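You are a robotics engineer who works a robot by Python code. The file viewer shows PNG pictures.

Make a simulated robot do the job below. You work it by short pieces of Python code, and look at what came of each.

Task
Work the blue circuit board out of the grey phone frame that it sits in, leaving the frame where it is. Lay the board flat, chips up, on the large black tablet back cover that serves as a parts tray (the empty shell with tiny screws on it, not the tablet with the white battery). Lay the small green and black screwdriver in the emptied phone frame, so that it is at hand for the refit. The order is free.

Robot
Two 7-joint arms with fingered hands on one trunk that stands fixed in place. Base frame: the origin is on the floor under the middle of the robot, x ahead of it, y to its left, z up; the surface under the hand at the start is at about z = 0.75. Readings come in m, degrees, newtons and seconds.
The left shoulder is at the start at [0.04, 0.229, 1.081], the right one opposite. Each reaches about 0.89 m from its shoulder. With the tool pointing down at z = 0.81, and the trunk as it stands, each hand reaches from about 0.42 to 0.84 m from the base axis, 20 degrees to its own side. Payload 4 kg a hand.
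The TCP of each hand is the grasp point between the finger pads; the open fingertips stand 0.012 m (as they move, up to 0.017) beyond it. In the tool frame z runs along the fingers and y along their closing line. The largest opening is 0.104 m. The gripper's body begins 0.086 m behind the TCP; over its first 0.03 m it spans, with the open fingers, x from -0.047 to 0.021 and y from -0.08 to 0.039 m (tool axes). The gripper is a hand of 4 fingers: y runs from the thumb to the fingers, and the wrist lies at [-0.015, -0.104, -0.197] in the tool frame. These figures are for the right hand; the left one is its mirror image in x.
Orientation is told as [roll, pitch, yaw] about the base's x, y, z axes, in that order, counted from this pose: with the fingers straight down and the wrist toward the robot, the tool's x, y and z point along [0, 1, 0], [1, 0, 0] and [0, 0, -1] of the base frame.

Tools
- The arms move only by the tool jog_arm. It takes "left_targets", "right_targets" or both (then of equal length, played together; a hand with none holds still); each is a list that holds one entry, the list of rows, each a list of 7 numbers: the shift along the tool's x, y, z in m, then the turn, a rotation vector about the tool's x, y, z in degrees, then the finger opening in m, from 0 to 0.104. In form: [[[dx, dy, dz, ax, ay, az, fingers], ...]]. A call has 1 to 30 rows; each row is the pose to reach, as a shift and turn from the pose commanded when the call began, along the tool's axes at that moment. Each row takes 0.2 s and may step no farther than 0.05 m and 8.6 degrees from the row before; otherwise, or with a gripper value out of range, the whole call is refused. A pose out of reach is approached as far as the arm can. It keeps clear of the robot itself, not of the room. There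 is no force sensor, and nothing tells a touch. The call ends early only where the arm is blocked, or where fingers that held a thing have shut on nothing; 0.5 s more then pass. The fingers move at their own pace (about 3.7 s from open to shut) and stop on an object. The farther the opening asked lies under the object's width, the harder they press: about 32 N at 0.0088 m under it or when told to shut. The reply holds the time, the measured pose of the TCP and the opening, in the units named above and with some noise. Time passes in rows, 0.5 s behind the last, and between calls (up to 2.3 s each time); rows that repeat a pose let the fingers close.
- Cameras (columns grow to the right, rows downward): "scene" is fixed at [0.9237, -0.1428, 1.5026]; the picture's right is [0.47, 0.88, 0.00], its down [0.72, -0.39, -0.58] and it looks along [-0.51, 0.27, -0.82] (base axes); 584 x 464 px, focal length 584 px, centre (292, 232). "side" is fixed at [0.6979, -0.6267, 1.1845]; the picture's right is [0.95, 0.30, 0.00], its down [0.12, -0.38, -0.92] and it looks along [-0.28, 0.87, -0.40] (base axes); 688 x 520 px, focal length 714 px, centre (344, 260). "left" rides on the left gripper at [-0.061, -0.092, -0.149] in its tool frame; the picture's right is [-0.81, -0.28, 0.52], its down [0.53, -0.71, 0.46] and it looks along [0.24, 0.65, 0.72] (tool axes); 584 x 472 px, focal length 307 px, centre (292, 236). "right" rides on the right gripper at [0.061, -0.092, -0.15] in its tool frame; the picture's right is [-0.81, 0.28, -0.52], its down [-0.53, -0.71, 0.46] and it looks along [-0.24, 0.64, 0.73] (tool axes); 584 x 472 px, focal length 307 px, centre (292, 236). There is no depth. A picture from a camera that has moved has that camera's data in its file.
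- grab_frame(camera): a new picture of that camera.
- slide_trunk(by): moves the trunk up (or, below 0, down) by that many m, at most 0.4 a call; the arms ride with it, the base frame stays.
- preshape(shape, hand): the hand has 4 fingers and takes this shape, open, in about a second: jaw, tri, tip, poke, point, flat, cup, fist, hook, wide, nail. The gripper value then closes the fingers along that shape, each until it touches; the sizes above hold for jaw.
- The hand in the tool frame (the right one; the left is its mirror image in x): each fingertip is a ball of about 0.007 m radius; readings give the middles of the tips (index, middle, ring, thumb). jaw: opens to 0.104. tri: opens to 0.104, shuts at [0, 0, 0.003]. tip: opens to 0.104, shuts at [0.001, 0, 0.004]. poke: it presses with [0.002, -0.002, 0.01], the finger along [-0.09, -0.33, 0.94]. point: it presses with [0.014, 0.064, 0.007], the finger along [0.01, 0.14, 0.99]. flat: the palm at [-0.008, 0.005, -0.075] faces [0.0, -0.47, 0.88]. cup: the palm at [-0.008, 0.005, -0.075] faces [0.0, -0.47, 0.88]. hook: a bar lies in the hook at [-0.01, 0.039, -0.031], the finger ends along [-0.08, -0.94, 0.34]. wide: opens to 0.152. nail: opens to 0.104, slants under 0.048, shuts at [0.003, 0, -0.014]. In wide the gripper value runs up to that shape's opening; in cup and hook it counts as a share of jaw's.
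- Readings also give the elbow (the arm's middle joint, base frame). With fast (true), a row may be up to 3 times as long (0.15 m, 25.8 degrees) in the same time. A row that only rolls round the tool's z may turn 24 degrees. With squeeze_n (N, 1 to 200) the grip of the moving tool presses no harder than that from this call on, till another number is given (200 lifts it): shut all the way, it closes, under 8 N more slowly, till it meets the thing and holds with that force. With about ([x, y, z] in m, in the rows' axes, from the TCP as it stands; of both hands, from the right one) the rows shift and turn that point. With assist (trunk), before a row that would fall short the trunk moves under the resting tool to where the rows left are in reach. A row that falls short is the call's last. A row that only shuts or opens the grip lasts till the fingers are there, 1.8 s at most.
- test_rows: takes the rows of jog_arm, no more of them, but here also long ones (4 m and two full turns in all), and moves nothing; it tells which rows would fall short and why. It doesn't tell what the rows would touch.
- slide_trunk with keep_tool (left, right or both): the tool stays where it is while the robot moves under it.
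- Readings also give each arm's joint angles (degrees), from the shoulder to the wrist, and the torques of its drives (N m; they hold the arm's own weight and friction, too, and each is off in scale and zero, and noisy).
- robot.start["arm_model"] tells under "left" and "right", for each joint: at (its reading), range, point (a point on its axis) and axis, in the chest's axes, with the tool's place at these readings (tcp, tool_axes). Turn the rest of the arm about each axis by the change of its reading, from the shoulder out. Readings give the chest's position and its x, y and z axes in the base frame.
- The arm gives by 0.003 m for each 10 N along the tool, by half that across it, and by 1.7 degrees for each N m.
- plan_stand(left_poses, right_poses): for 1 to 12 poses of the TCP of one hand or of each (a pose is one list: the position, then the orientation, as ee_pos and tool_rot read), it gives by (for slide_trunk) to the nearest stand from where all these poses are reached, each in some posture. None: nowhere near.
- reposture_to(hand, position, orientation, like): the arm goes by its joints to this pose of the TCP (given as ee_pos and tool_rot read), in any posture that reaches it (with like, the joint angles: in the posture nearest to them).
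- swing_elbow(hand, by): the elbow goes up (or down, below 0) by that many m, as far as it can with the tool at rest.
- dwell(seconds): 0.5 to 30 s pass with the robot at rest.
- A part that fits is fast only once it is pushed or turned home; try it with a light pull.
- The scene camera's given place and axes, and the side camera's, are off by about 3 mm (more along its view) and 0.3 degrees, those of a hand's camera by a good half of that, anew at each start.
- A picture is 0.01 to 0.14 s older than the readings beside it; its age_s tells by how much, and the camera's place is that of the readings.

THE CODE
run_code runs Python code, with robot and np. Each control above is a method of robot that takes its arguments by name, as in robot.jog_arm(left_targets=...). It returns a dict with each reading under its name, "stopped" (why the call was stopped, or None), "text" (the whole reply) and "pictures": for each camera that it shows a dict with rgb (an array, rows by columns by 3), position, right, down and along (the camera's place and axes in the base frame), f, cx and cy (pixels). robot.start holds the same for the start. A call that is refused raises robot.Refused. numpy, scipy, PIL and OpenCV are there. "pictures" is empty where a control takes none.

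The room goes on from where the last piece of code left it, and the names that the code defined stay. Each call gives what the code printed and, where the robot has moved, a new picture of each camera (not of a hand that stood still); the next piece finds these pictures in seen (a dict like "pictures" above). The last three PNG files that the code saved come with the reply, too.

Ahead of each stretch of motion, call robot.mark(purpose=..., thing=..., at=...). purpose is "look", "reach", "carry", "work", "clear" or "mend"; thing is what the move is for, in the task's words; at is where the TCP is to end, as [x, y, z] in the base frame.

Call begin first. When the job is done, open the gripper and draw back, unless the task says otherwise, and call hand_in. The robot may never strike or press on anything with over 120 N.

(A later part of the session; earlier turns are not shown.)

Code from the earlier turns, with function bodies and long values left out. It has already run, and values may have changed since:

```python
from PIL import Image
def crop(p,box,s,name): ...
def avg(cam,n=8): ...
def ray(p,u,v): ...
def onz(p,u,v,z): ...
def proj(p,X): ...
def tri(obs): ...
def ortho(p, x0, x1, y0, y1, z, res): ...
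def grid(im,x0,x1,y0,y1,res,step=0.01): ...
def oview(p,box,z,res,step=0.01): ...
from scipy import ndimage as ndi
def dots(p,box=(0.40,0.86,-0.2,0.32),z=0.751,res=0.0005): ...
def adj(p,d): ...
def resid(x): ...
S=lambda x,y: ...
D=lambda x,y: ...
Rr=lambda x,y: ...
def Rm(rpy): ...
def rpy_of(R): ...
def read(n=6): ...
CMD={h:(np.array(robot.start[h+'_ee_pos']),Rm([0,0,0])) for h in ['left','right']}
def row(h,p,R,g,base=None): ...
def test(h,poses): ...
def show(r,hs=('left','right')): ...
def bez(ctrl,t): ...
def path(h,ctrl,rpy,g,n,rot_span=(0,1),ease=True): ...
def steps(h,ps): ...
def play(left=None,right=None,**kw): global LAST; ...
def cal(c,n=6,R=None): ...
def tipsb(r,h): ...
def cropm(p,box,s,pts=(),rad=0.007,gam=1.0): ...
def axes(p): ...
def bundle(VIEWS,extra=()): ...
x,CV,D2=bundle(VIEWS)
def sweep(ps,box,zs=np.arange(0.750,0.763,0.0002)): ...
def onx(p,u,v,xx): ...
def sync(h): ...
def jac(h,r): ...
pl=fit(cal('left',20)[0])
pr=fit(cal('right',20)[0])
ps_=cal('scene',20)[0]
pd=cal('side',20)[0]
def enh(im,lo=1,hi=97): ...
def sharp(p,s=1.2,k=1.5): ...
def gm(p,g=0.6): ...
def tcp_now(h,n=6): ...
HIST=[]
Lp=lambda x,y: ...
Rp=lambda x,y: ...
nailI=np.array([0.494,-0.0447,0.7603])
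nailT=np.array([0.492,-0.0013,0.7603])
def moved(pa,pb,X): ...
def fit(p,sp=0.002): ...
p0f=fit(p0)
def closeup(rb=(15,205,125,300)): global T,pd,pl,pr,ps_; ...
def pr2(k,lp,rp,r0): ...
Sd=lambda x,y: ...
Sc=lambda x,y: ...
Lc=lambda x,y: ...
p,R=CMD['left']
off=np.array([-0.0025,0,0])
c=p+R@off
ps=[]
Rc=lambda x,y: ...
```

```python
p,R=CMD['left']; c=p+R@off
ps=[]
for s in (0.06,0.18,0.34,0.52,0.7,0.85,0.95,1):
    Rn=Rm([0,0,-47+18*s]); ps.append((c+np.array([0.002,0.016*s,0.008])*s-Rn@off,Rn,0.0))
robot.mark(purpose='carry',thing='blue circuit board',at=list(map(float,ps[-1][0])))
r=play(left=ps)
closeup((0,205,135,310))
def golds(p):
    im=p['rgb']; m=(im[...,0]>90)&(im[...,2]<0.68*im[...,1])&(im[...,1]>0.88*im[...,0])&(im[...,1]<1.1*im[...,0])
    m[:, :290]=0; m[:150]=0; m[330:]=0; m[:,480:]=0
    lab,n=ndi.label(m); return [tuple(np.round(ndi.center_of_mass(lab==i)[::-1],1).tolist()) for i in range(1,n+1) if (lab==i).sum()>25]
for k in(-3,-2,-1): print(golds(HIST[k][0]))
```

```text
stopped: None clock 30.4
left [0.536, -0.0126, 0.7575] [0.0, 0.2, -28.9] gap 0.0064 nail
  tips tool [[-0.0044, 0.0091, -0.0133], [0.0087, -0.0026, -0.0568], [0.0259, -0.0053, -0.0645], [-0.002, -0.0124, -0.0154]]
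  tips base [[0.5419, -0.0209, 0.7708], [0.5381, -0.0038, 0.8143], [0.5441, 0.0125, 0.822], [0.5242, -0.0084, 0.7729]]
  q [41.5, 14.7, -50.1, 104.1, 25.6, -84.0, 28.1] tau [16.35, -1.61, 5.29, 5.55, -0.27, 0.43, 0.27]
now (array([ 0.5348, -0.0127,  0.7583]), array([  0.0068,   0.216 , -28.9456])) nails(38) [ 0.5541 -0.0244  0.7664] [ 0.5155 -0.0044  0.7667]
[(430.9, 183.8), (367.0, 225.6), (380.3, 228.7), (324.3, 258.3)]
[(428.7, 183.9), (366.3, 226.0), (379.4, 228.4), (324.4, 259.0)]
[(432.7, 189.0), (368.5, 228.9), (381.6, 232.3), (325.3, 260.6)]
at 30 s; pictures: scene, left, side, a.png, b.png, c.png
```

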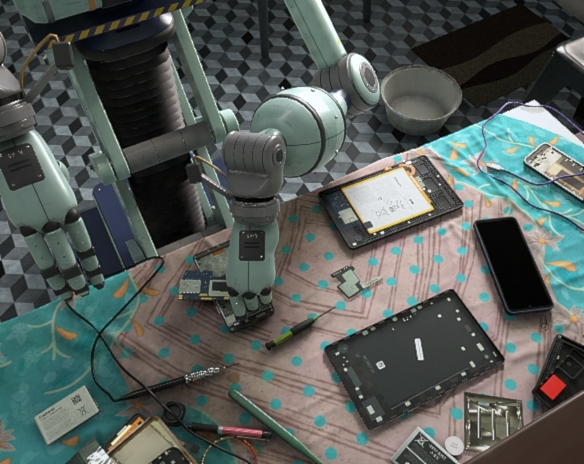

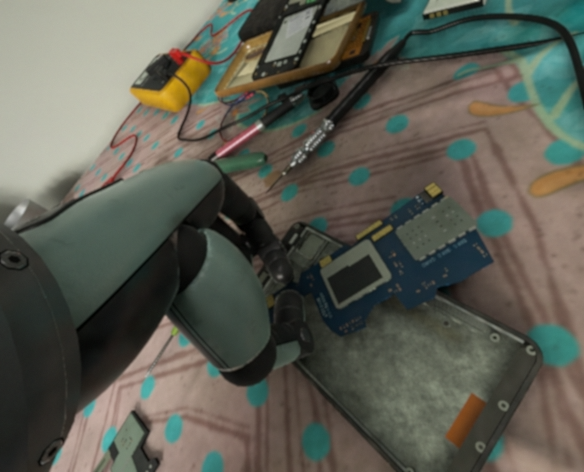

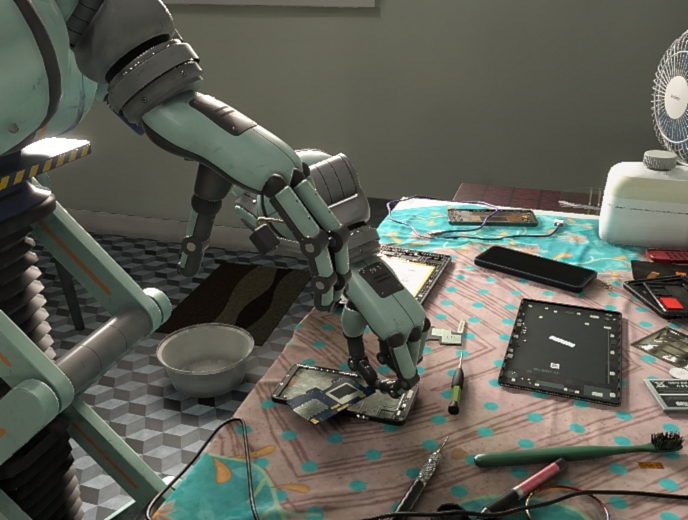

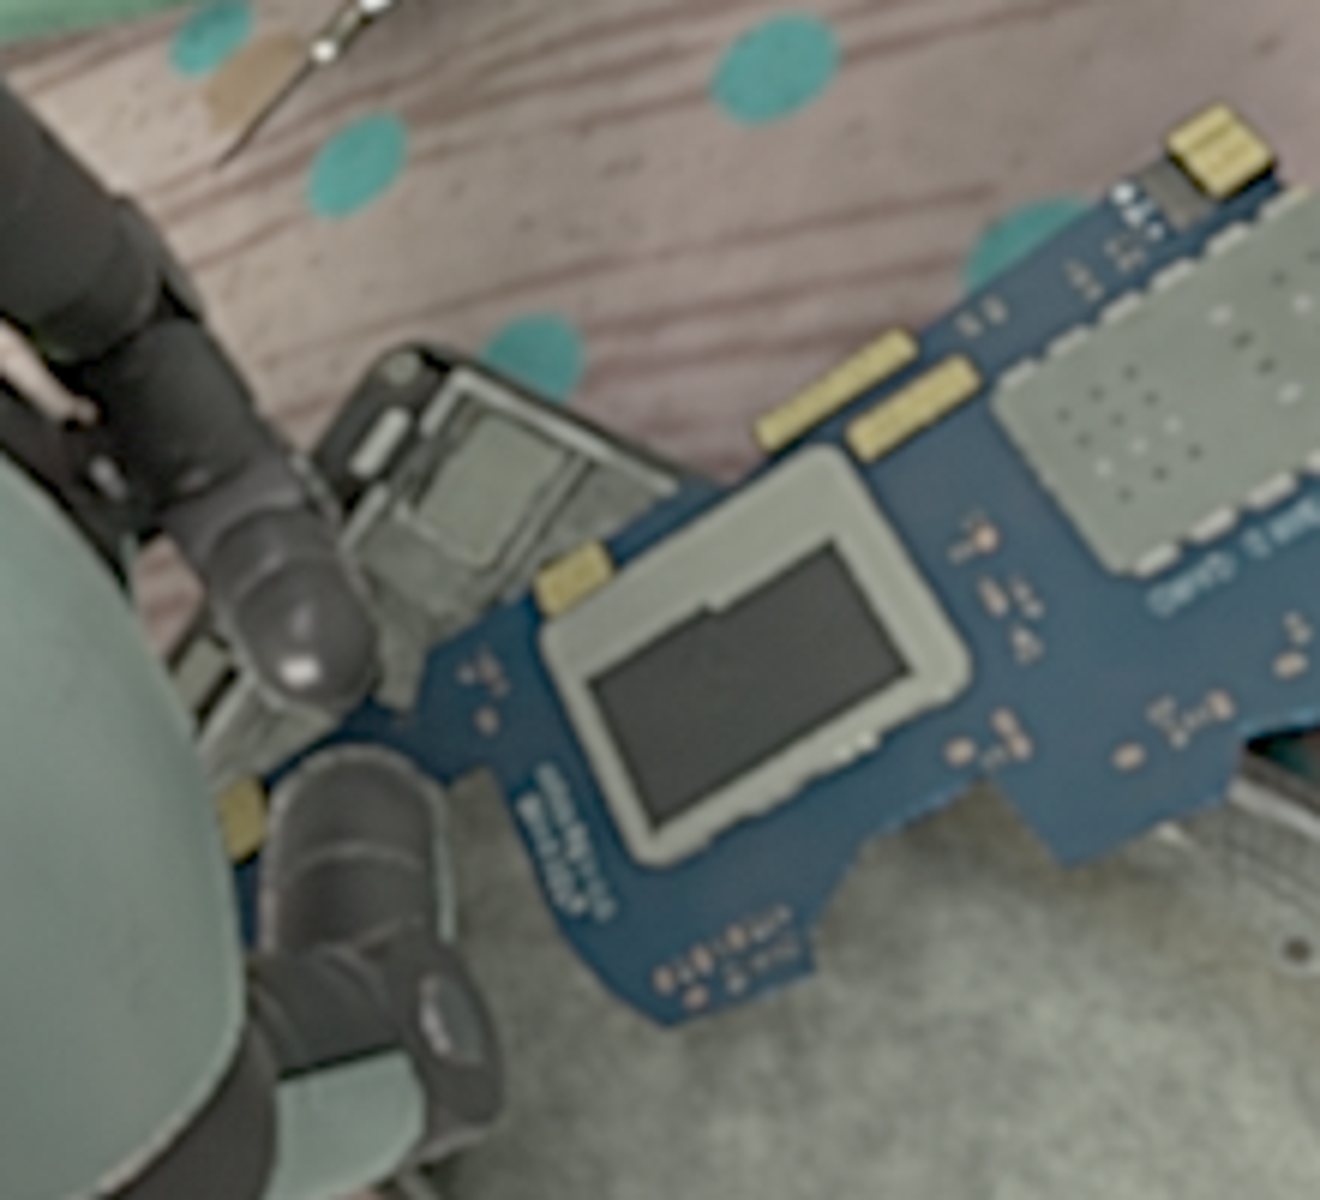

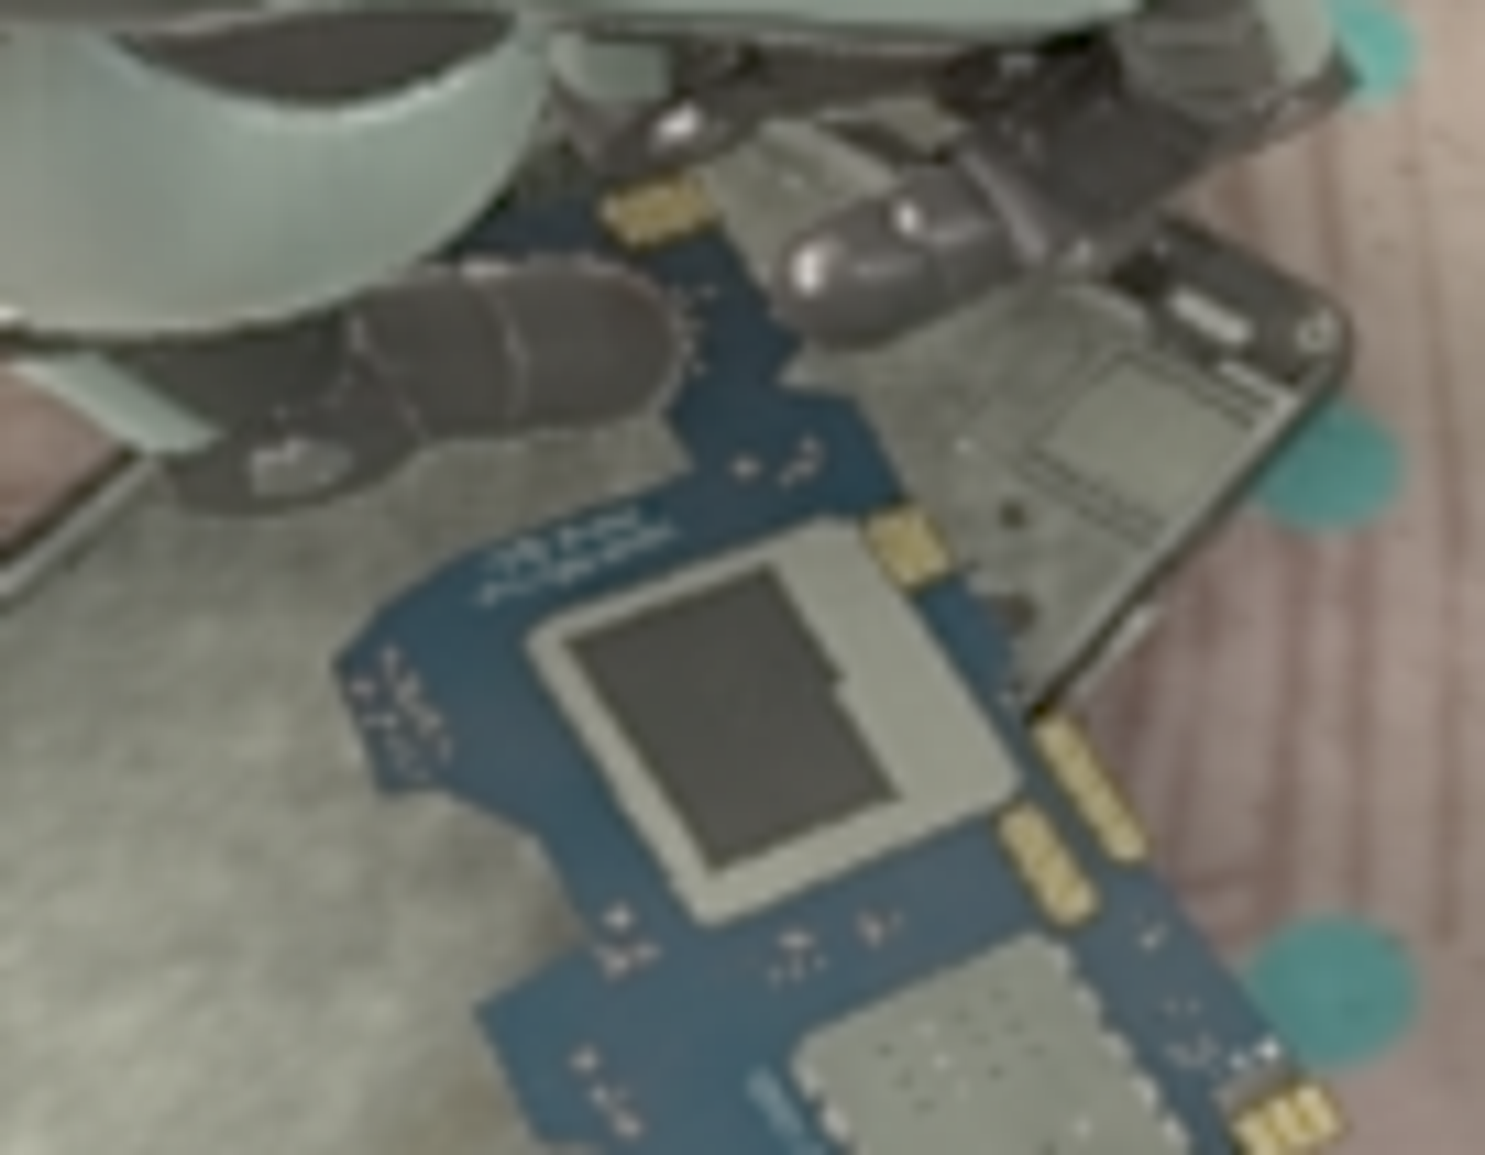

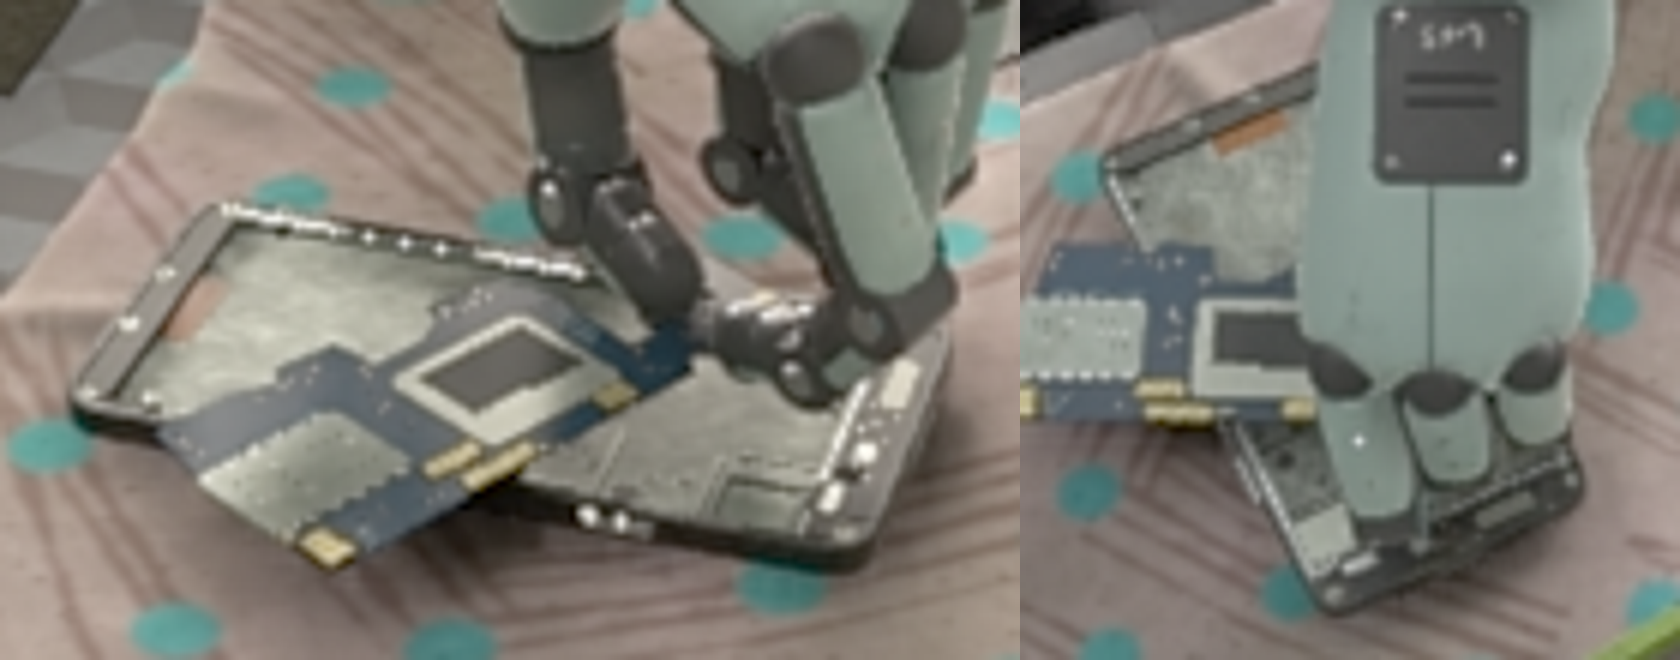

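```python
robot.mark(purpose='carry',thing='blue circuit board',at=[0.556,0.028,0.766])
p,R=CMD['left']
r=play(left=path('left',[p+[0.02,0.04,0.008]],[0,0,-16],0.0,7))
closeup((0,170,120,275))
for k in(-3,-2,-1): print(golds(HIST[k][0]))
```

```text
stopped: None clock 32.3
left [0.5549, 0.0267, 0.7664] [-0.2, 0.4, -15.8] gap 0.0064 nail
  tips tool [[-0.0044, 0.0091, -0.0133], [0.0087, -0.0026, -0.0568], [0.0259, -0.0053, -0.0645], [-0.002, -0.0124, -0.0154]]
  tips base [[0.5626, 0.02, 0.7797], [0.5552, 0.0359, 0.8232], [0.5573, 0.0532, 0.8308], [0.5425, 0.0282, 0.7819]]
  q [41.1, 16.0, -46.7, 104.7, 20.7, -88.9, 36.2] tau [16.12, -0.57, 5.51, 5.31, -0.17, 0.36, 0.2]
now (array([0.5546, 0.0275, 0.7687]), array([ -0.1215,   0.5005, -15.7875])) nails(38) [0.5758 0.0201 0.7744] [0.5336 0.0307 0.7748]
[(428.7, 183.9), (366.3, 226.0), (379.4, 228.4), (324.4, 259.0)]
[(432.7, 189.0), (368.5, 228.9), (381.6, 232.3), (325.3, 260.6)]
[(432.8, 189.2), (368.6, 229.0), (381.6, 232.4), (325.1, 260.6)]
at 32 s; pictures: scene, left, side, a.png, b.png, c.png
```

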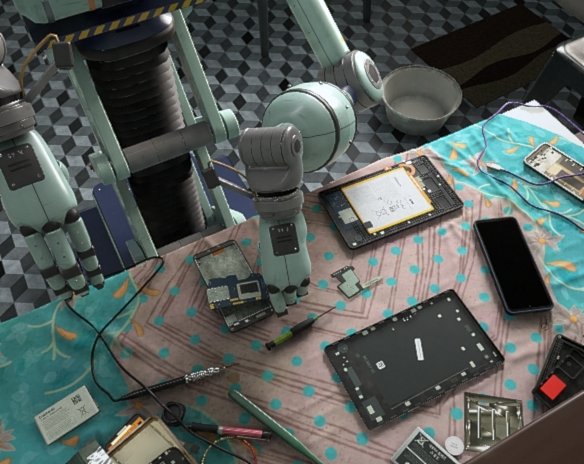

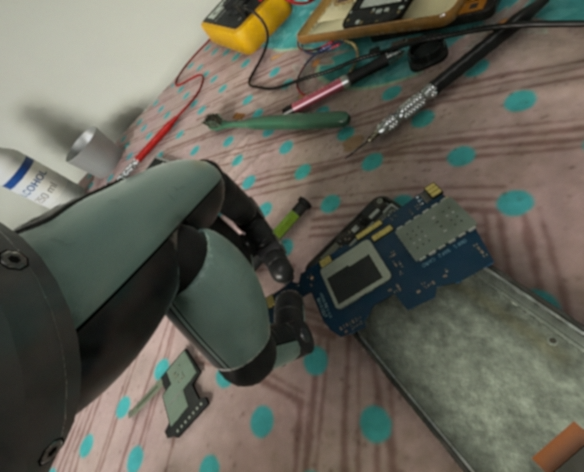

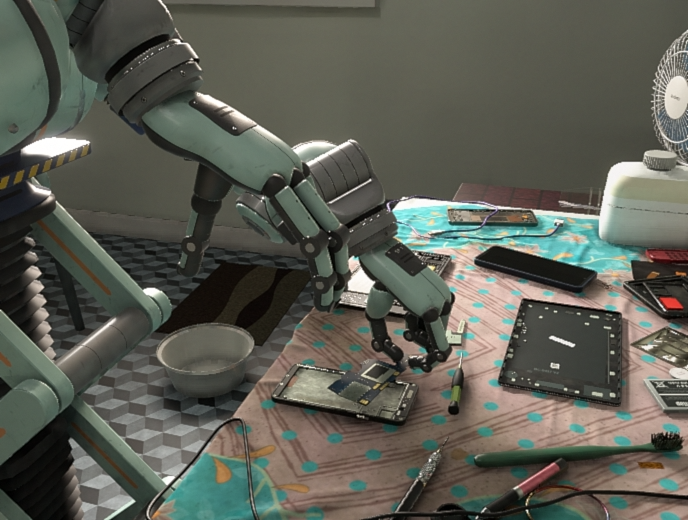

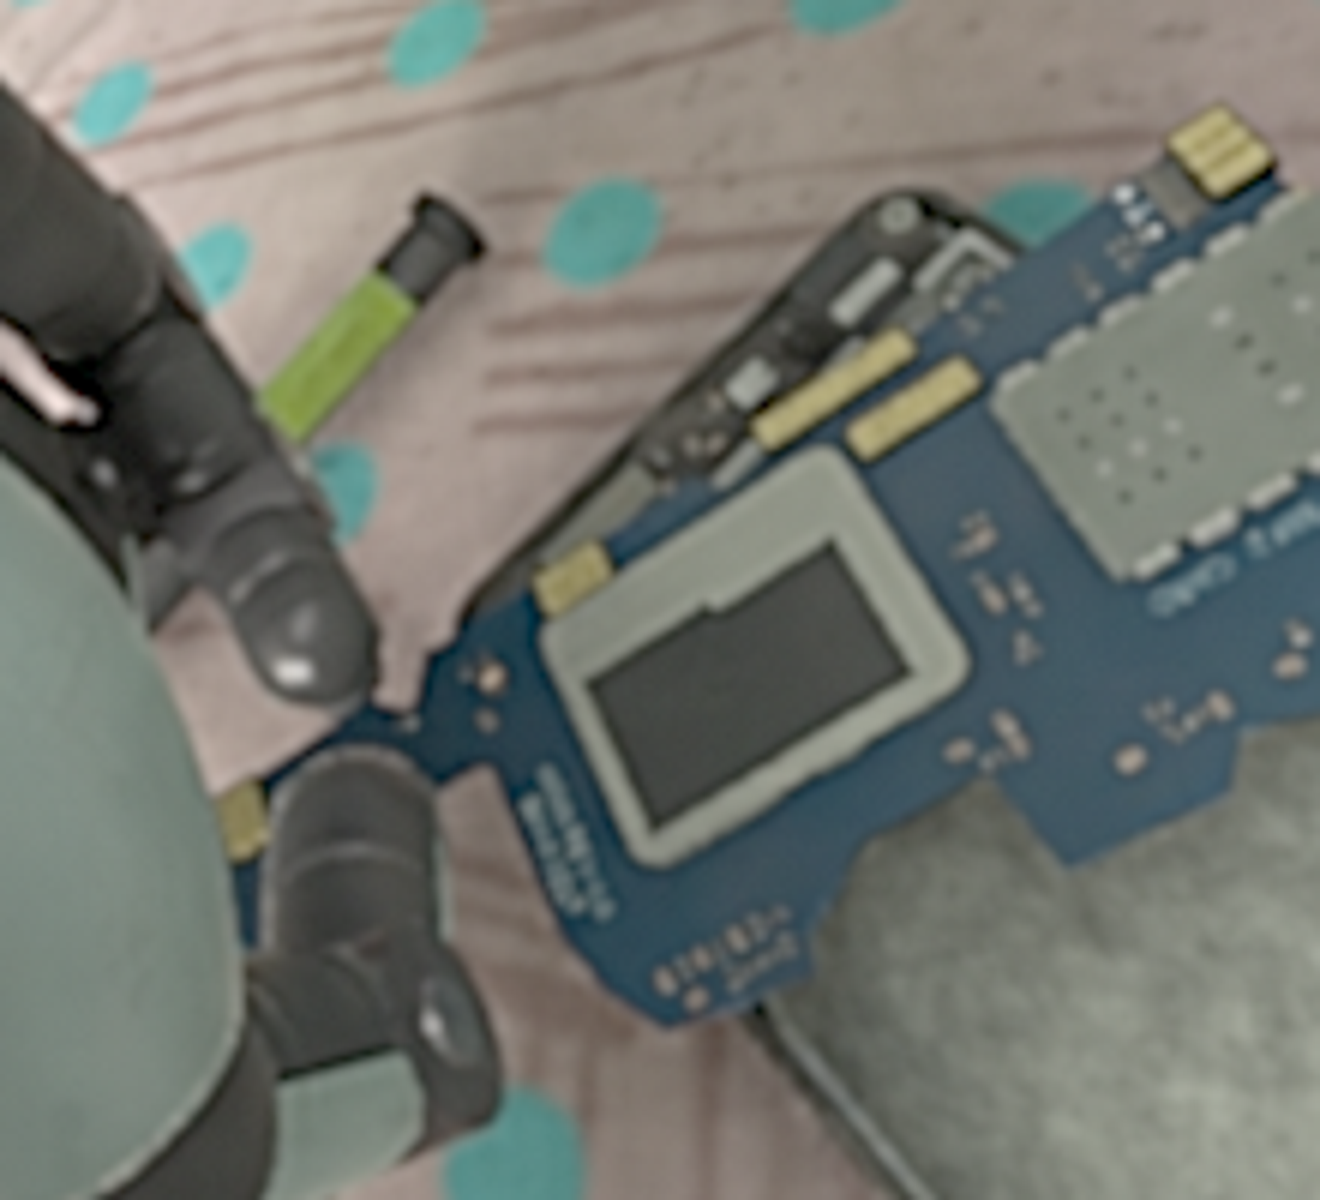

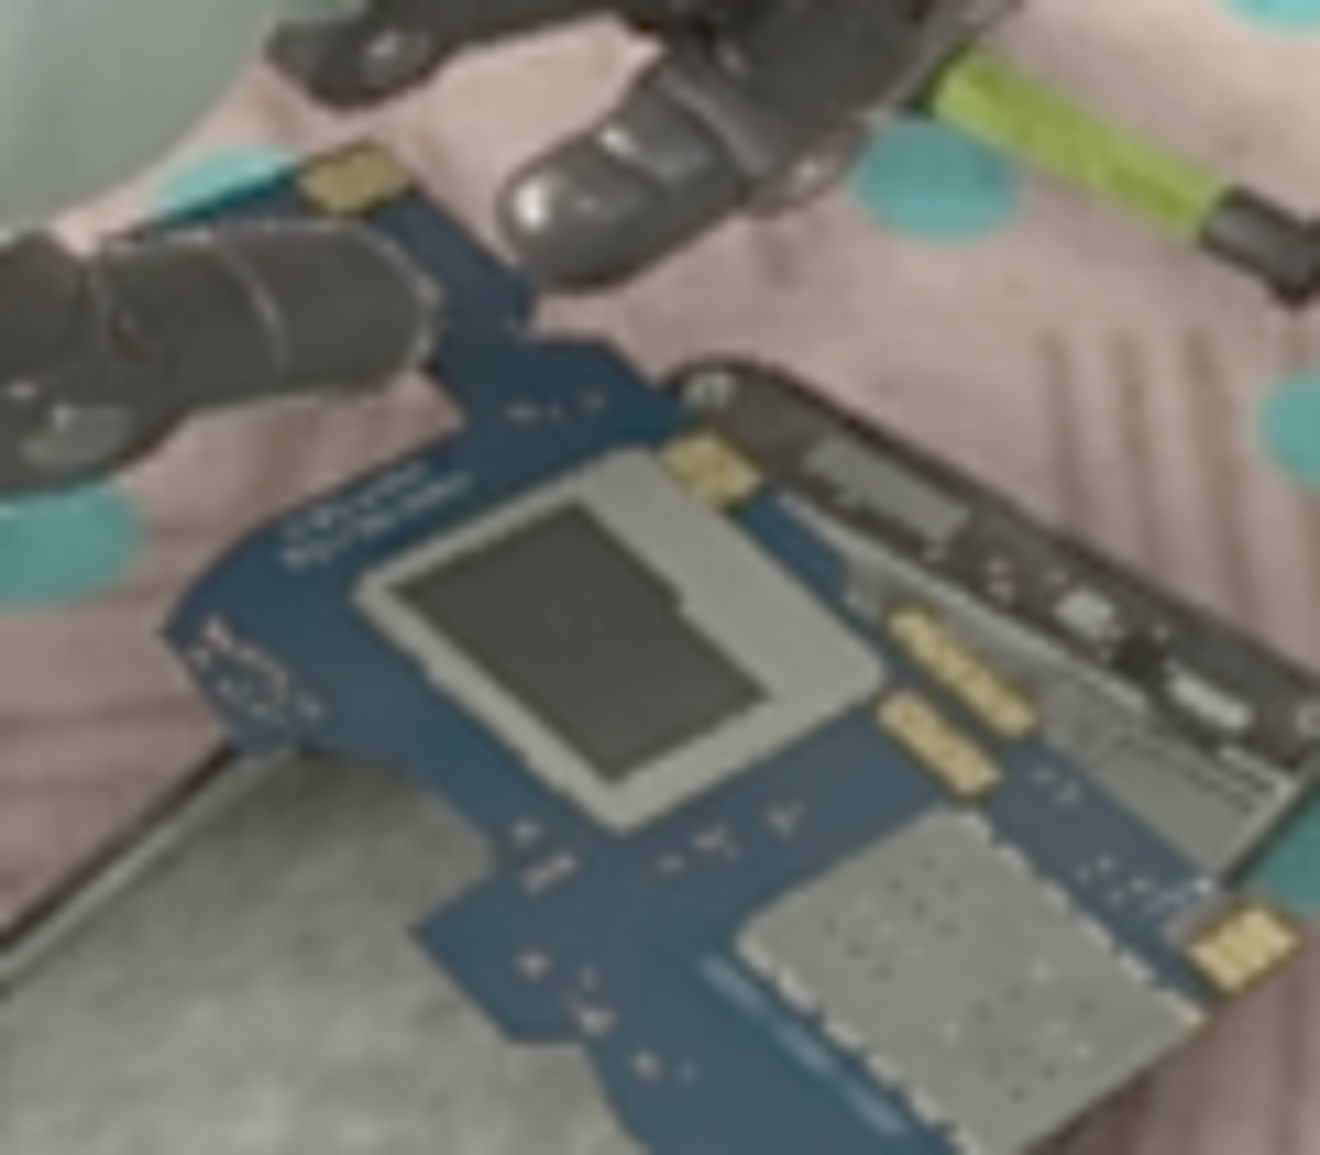

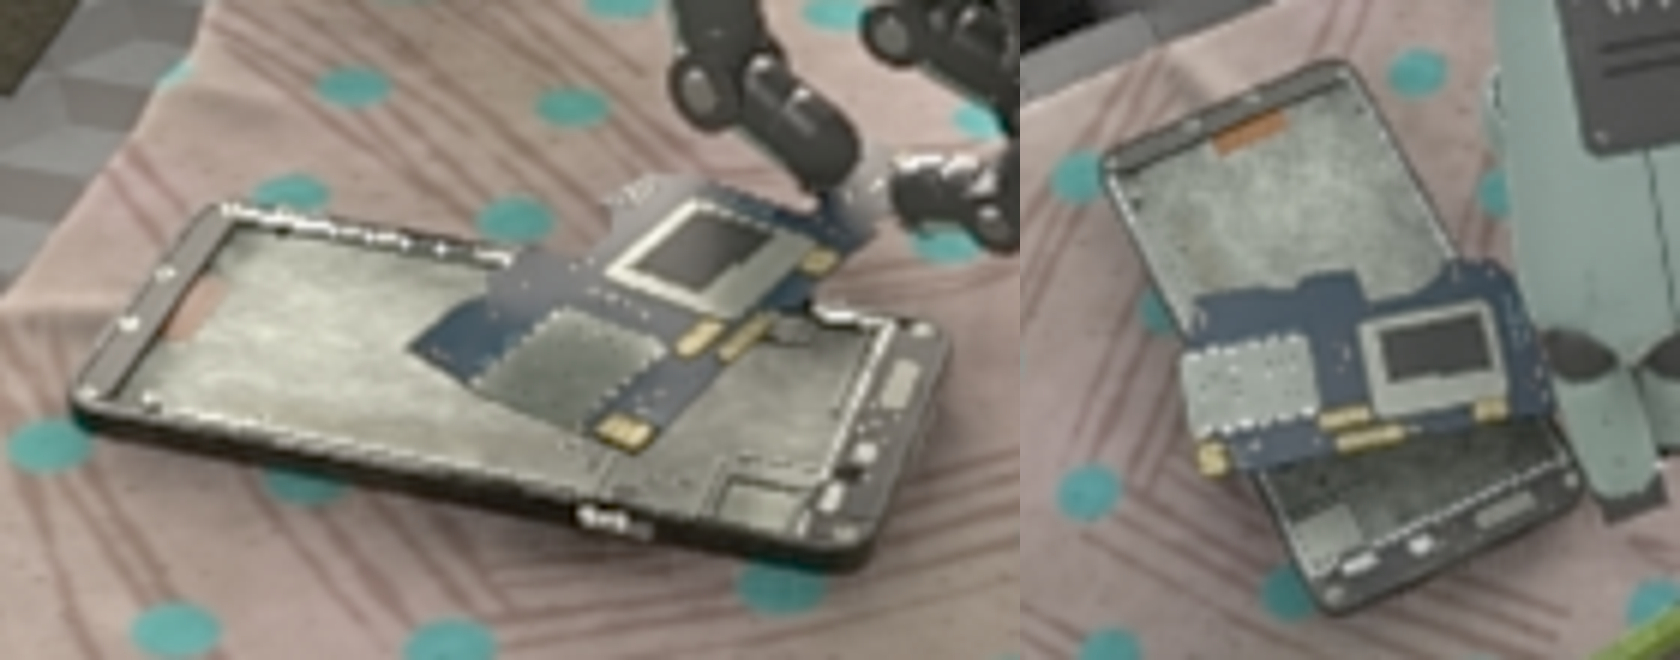

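```python
Rc=lambda x,y:(pr,x/11,170+y/11)
for n,l,r_ in [('chipA',(835,540),(770,697)),('chipB',(912,672),(615,785)),('chipC',(655,830),(390,592)),('chipD',(588,682),(580,498)),('goldD',(572,578),(710,468)),('goldA',(1220,152),(1240,945))]: print(n,*tri([Lc(*l),Rc(*r_)]))
print('tray floor',sweep([CV[0],CV[1],CV[3]],(0.695,0.735,0.15,0.18)),sweep([CV[0],CV[1],CV[3]],(0.697,0.72,0.095,0.116)))
p,R=CMD['left']; d=np.array([0.737-0.5547,0.195-0.0254,0.7568-0.7746]); tgt=p+d
ps=path('left',[p+d*[0.45,0.45,0]+[0,0,0.014],tgt+[0,0,0.032],tgt+[0,0,0.014],tgt],[3,0,-3],0.0,22)
print(steps('left',ps),robot.test_rows(left_targets=[[row('left',*q) for q in ps]])['text'])
robot.mark(purpose='carry',thing='blue circuit board',at=list(map(float,tgt)))
r=play(left=ps)
def trayview():
    global pl,pd,ps_
    pl=fit(cal('left',8)[0]); pd=cal('side',8)[0]; ps_=cal('scene',8)[0]
    print('nails(38)',moved(p0f,pl,nailI),moved(p0f,pl,nailT),golds(pl))
    Image.fromarray(cropm(pd,(485,270,645,415),7,(),gam=0.6)).save('a.png')
    Image.fromarray(cropm(ps_,(315,280,515,440),6,(),gam=0.6)).save('b.png')
trayview()
```

```text
chipA [ 0.5329 -0.0193  0.7794] [0.2, 0.2]
chipB [ 0.5196 -0.0156  0.7791] [0.1, 0.1]
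chipC [0.525  0.0081 0.7797] [0.1, 0.1]
chipD [0.5413 0.0045 0.7775] [0.4, 0.4]
goldD [ 0.5498 -0.0009  0.7781] [0.1, 0.1]
goldA [ 0.5328 -0.0637  0.7809] [0.3, 0.3]
tray floor (np.float64(0.7536), 0.92) (np.float64(0.7536), 0.85)
(np.float64(0.022699920987669042), np.float64(0.8292466620241444)) every row is in reach
left fingertips at the last pose, as now bent (base frame): [[0.747, 0.191, 0.76], [0.736, 0.201, 0.805], [0.735, 0.218, 0.814], [0.725, 0.194, 0.762]]
stopped: None clock 36.9
left [0.7387, 0.195, 0.7469] [2.7, 0.4, -3.0] gap 0.0065 nail
  tips tool [[-0.0036, 0.0088, -0.0141], [0.0087, -0.0026, -0.0568], [0.0259, -0.0053, -0.0645], [-0.0027, -0.0132, -0.0158]]
  tips base [[0.7474, 0.1903, 0.7608], [0.7368, 0.2011, 0.8041], [0.7351, 0.2181, 0.8126], [0.7254, 0.1922, 0.7626]]
  q [55.3, 17.4, -39.4, 62.0, 26.1, -68.0, 21.2] tau [20.8, 2.32, 4.93, 6.2, -0.18, 0.44, 0.25]
nails(38) [0.7591 0.1929 0.7557] [0.7156 0.194  0.756 ] [(429.5, 183.6), (367.0, 226.0), (380.4, 229.3), (324.8, 259.7)]
at 37 s; pictures: scene, left, side, a.png, b.png
```

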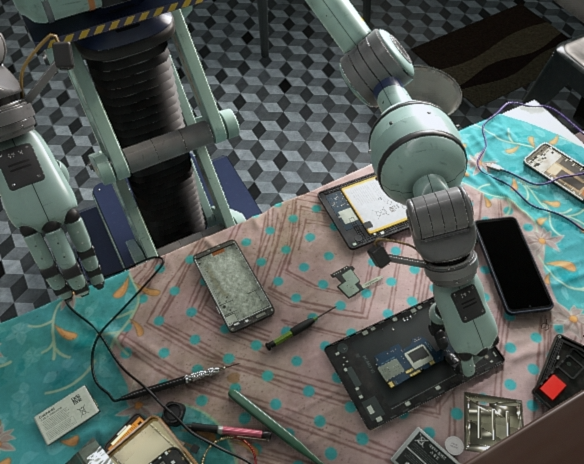

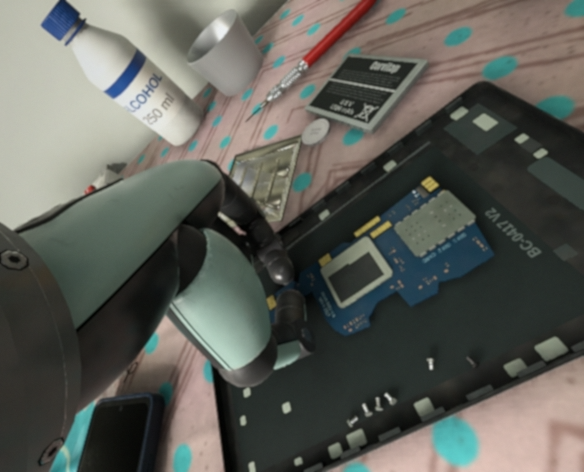

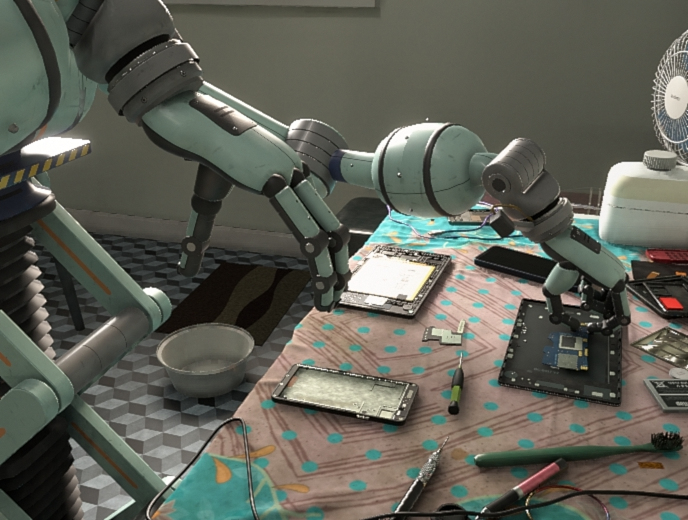

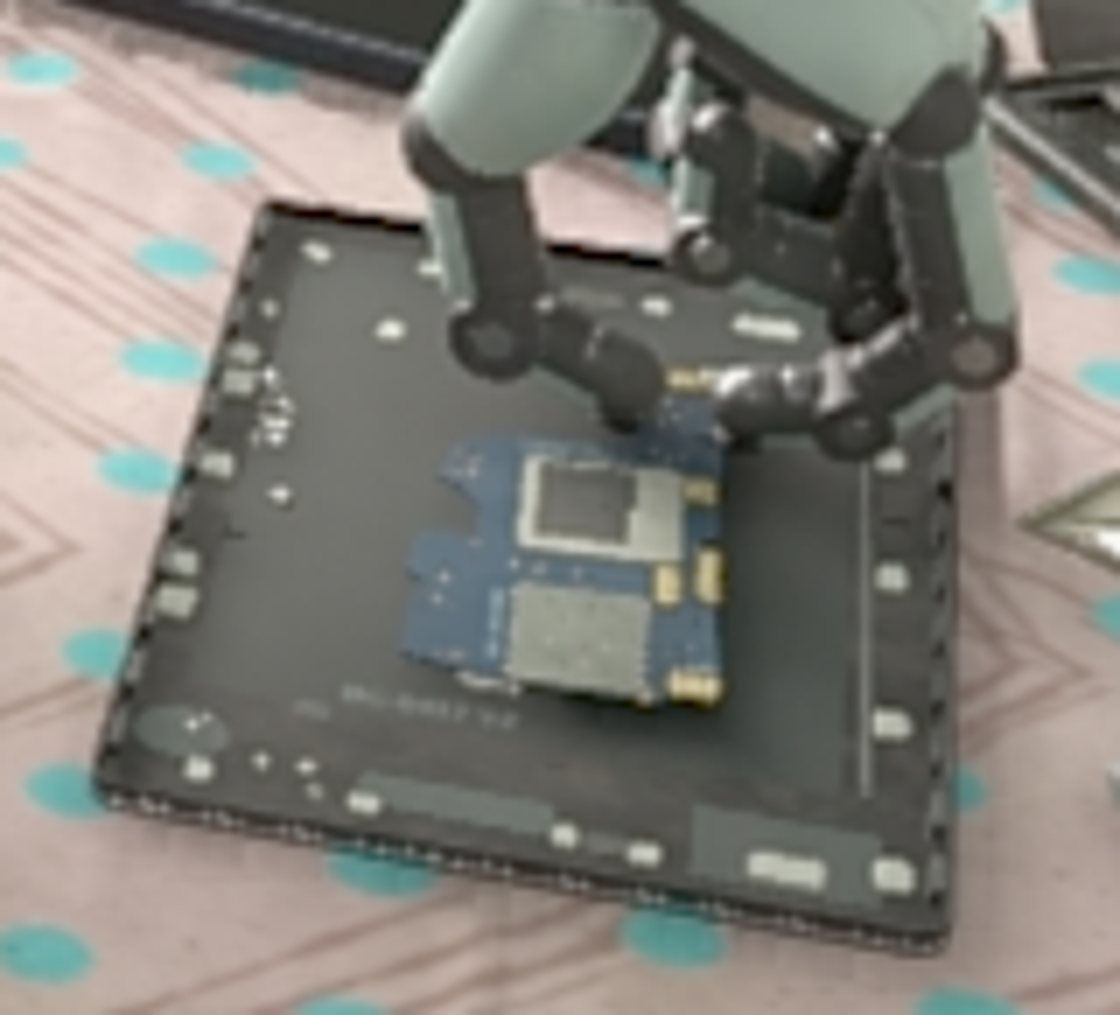

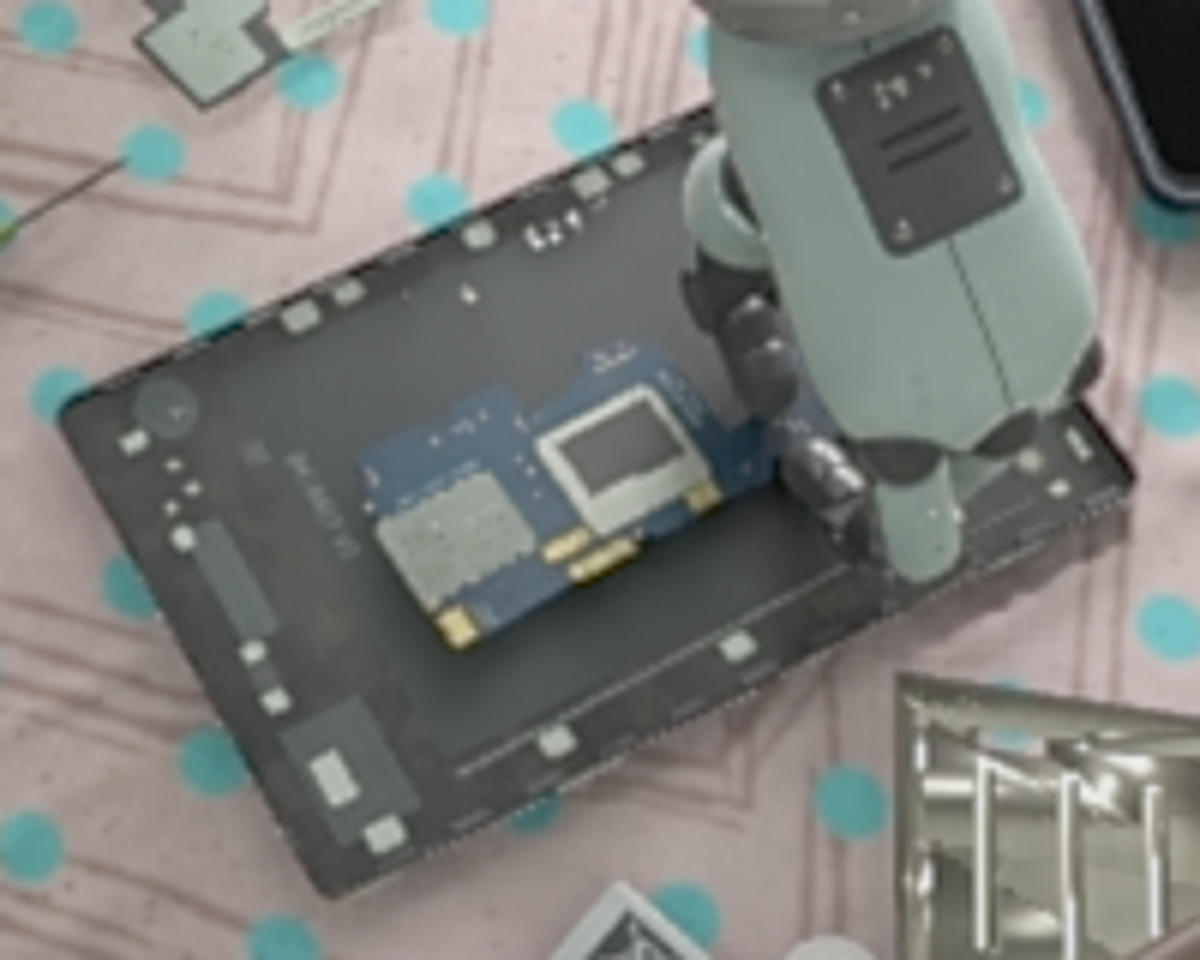

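```python
mid=(moved(p0f,pl,nailI)+moved(p0f,pl,nailT))/2
p,R=CMD['left']; OFF=p-mid; print(OFF)
robot.mark(purpose='clear',thing='blue circuit board',at=list(map(float,p+[0,0,0.022])))
r=play(left=[(p,R,0.021)]+[(p+[0,0,d],R,0.021) for d in (0.003,0.010,0.022)])
trayview()
box=(0.58,0.65,-0.035,0.12)
pr=fit(cal('right',8)[0])
Image.fromarray(np.hstack([oview(q,box,0.758,0.0002,0.01) for q in (ps_,pd,pr)])).save('c.png')
```

```text
[ 0.0015  0.0036 -0.0056]
stopped: None clock 38.9
left [0.7379, 0.1947, 0.7694] [3.0, 0.4, -3.0] gap 0.0214 nail
  tips tool [[-0.0014, 0.018, -0.0141], [0.0078, -0.0041, -0.0482], [0.0246, -0.0076, -0.055], [-0.0019, -0.0179, -0.0153]]
  tips base [[0.7559, 0.1916, 0.7833], [0.7344, 0.2002, 0.818], [0.7318, 0.2167, 0.8257], [0.72, 0.1929, 0.7847]]
  q [56.6, 17.7, -38.9, 63.6, 26.6, -70.7, 21.1] tau [20.78, 2.51, 5.23, 6.11, -0.08, 0.41, 0.2]
nails(38) [0.7594 0.1932 0.7773] [0.7159 0.1942 0.7776] [(440.8, 209.4), (383.3, 247.3), (396.0, 250.6), (344.3, 277.3)]
at 39 s; pictures: scene, left, side, a.png, b.png, c.png
```

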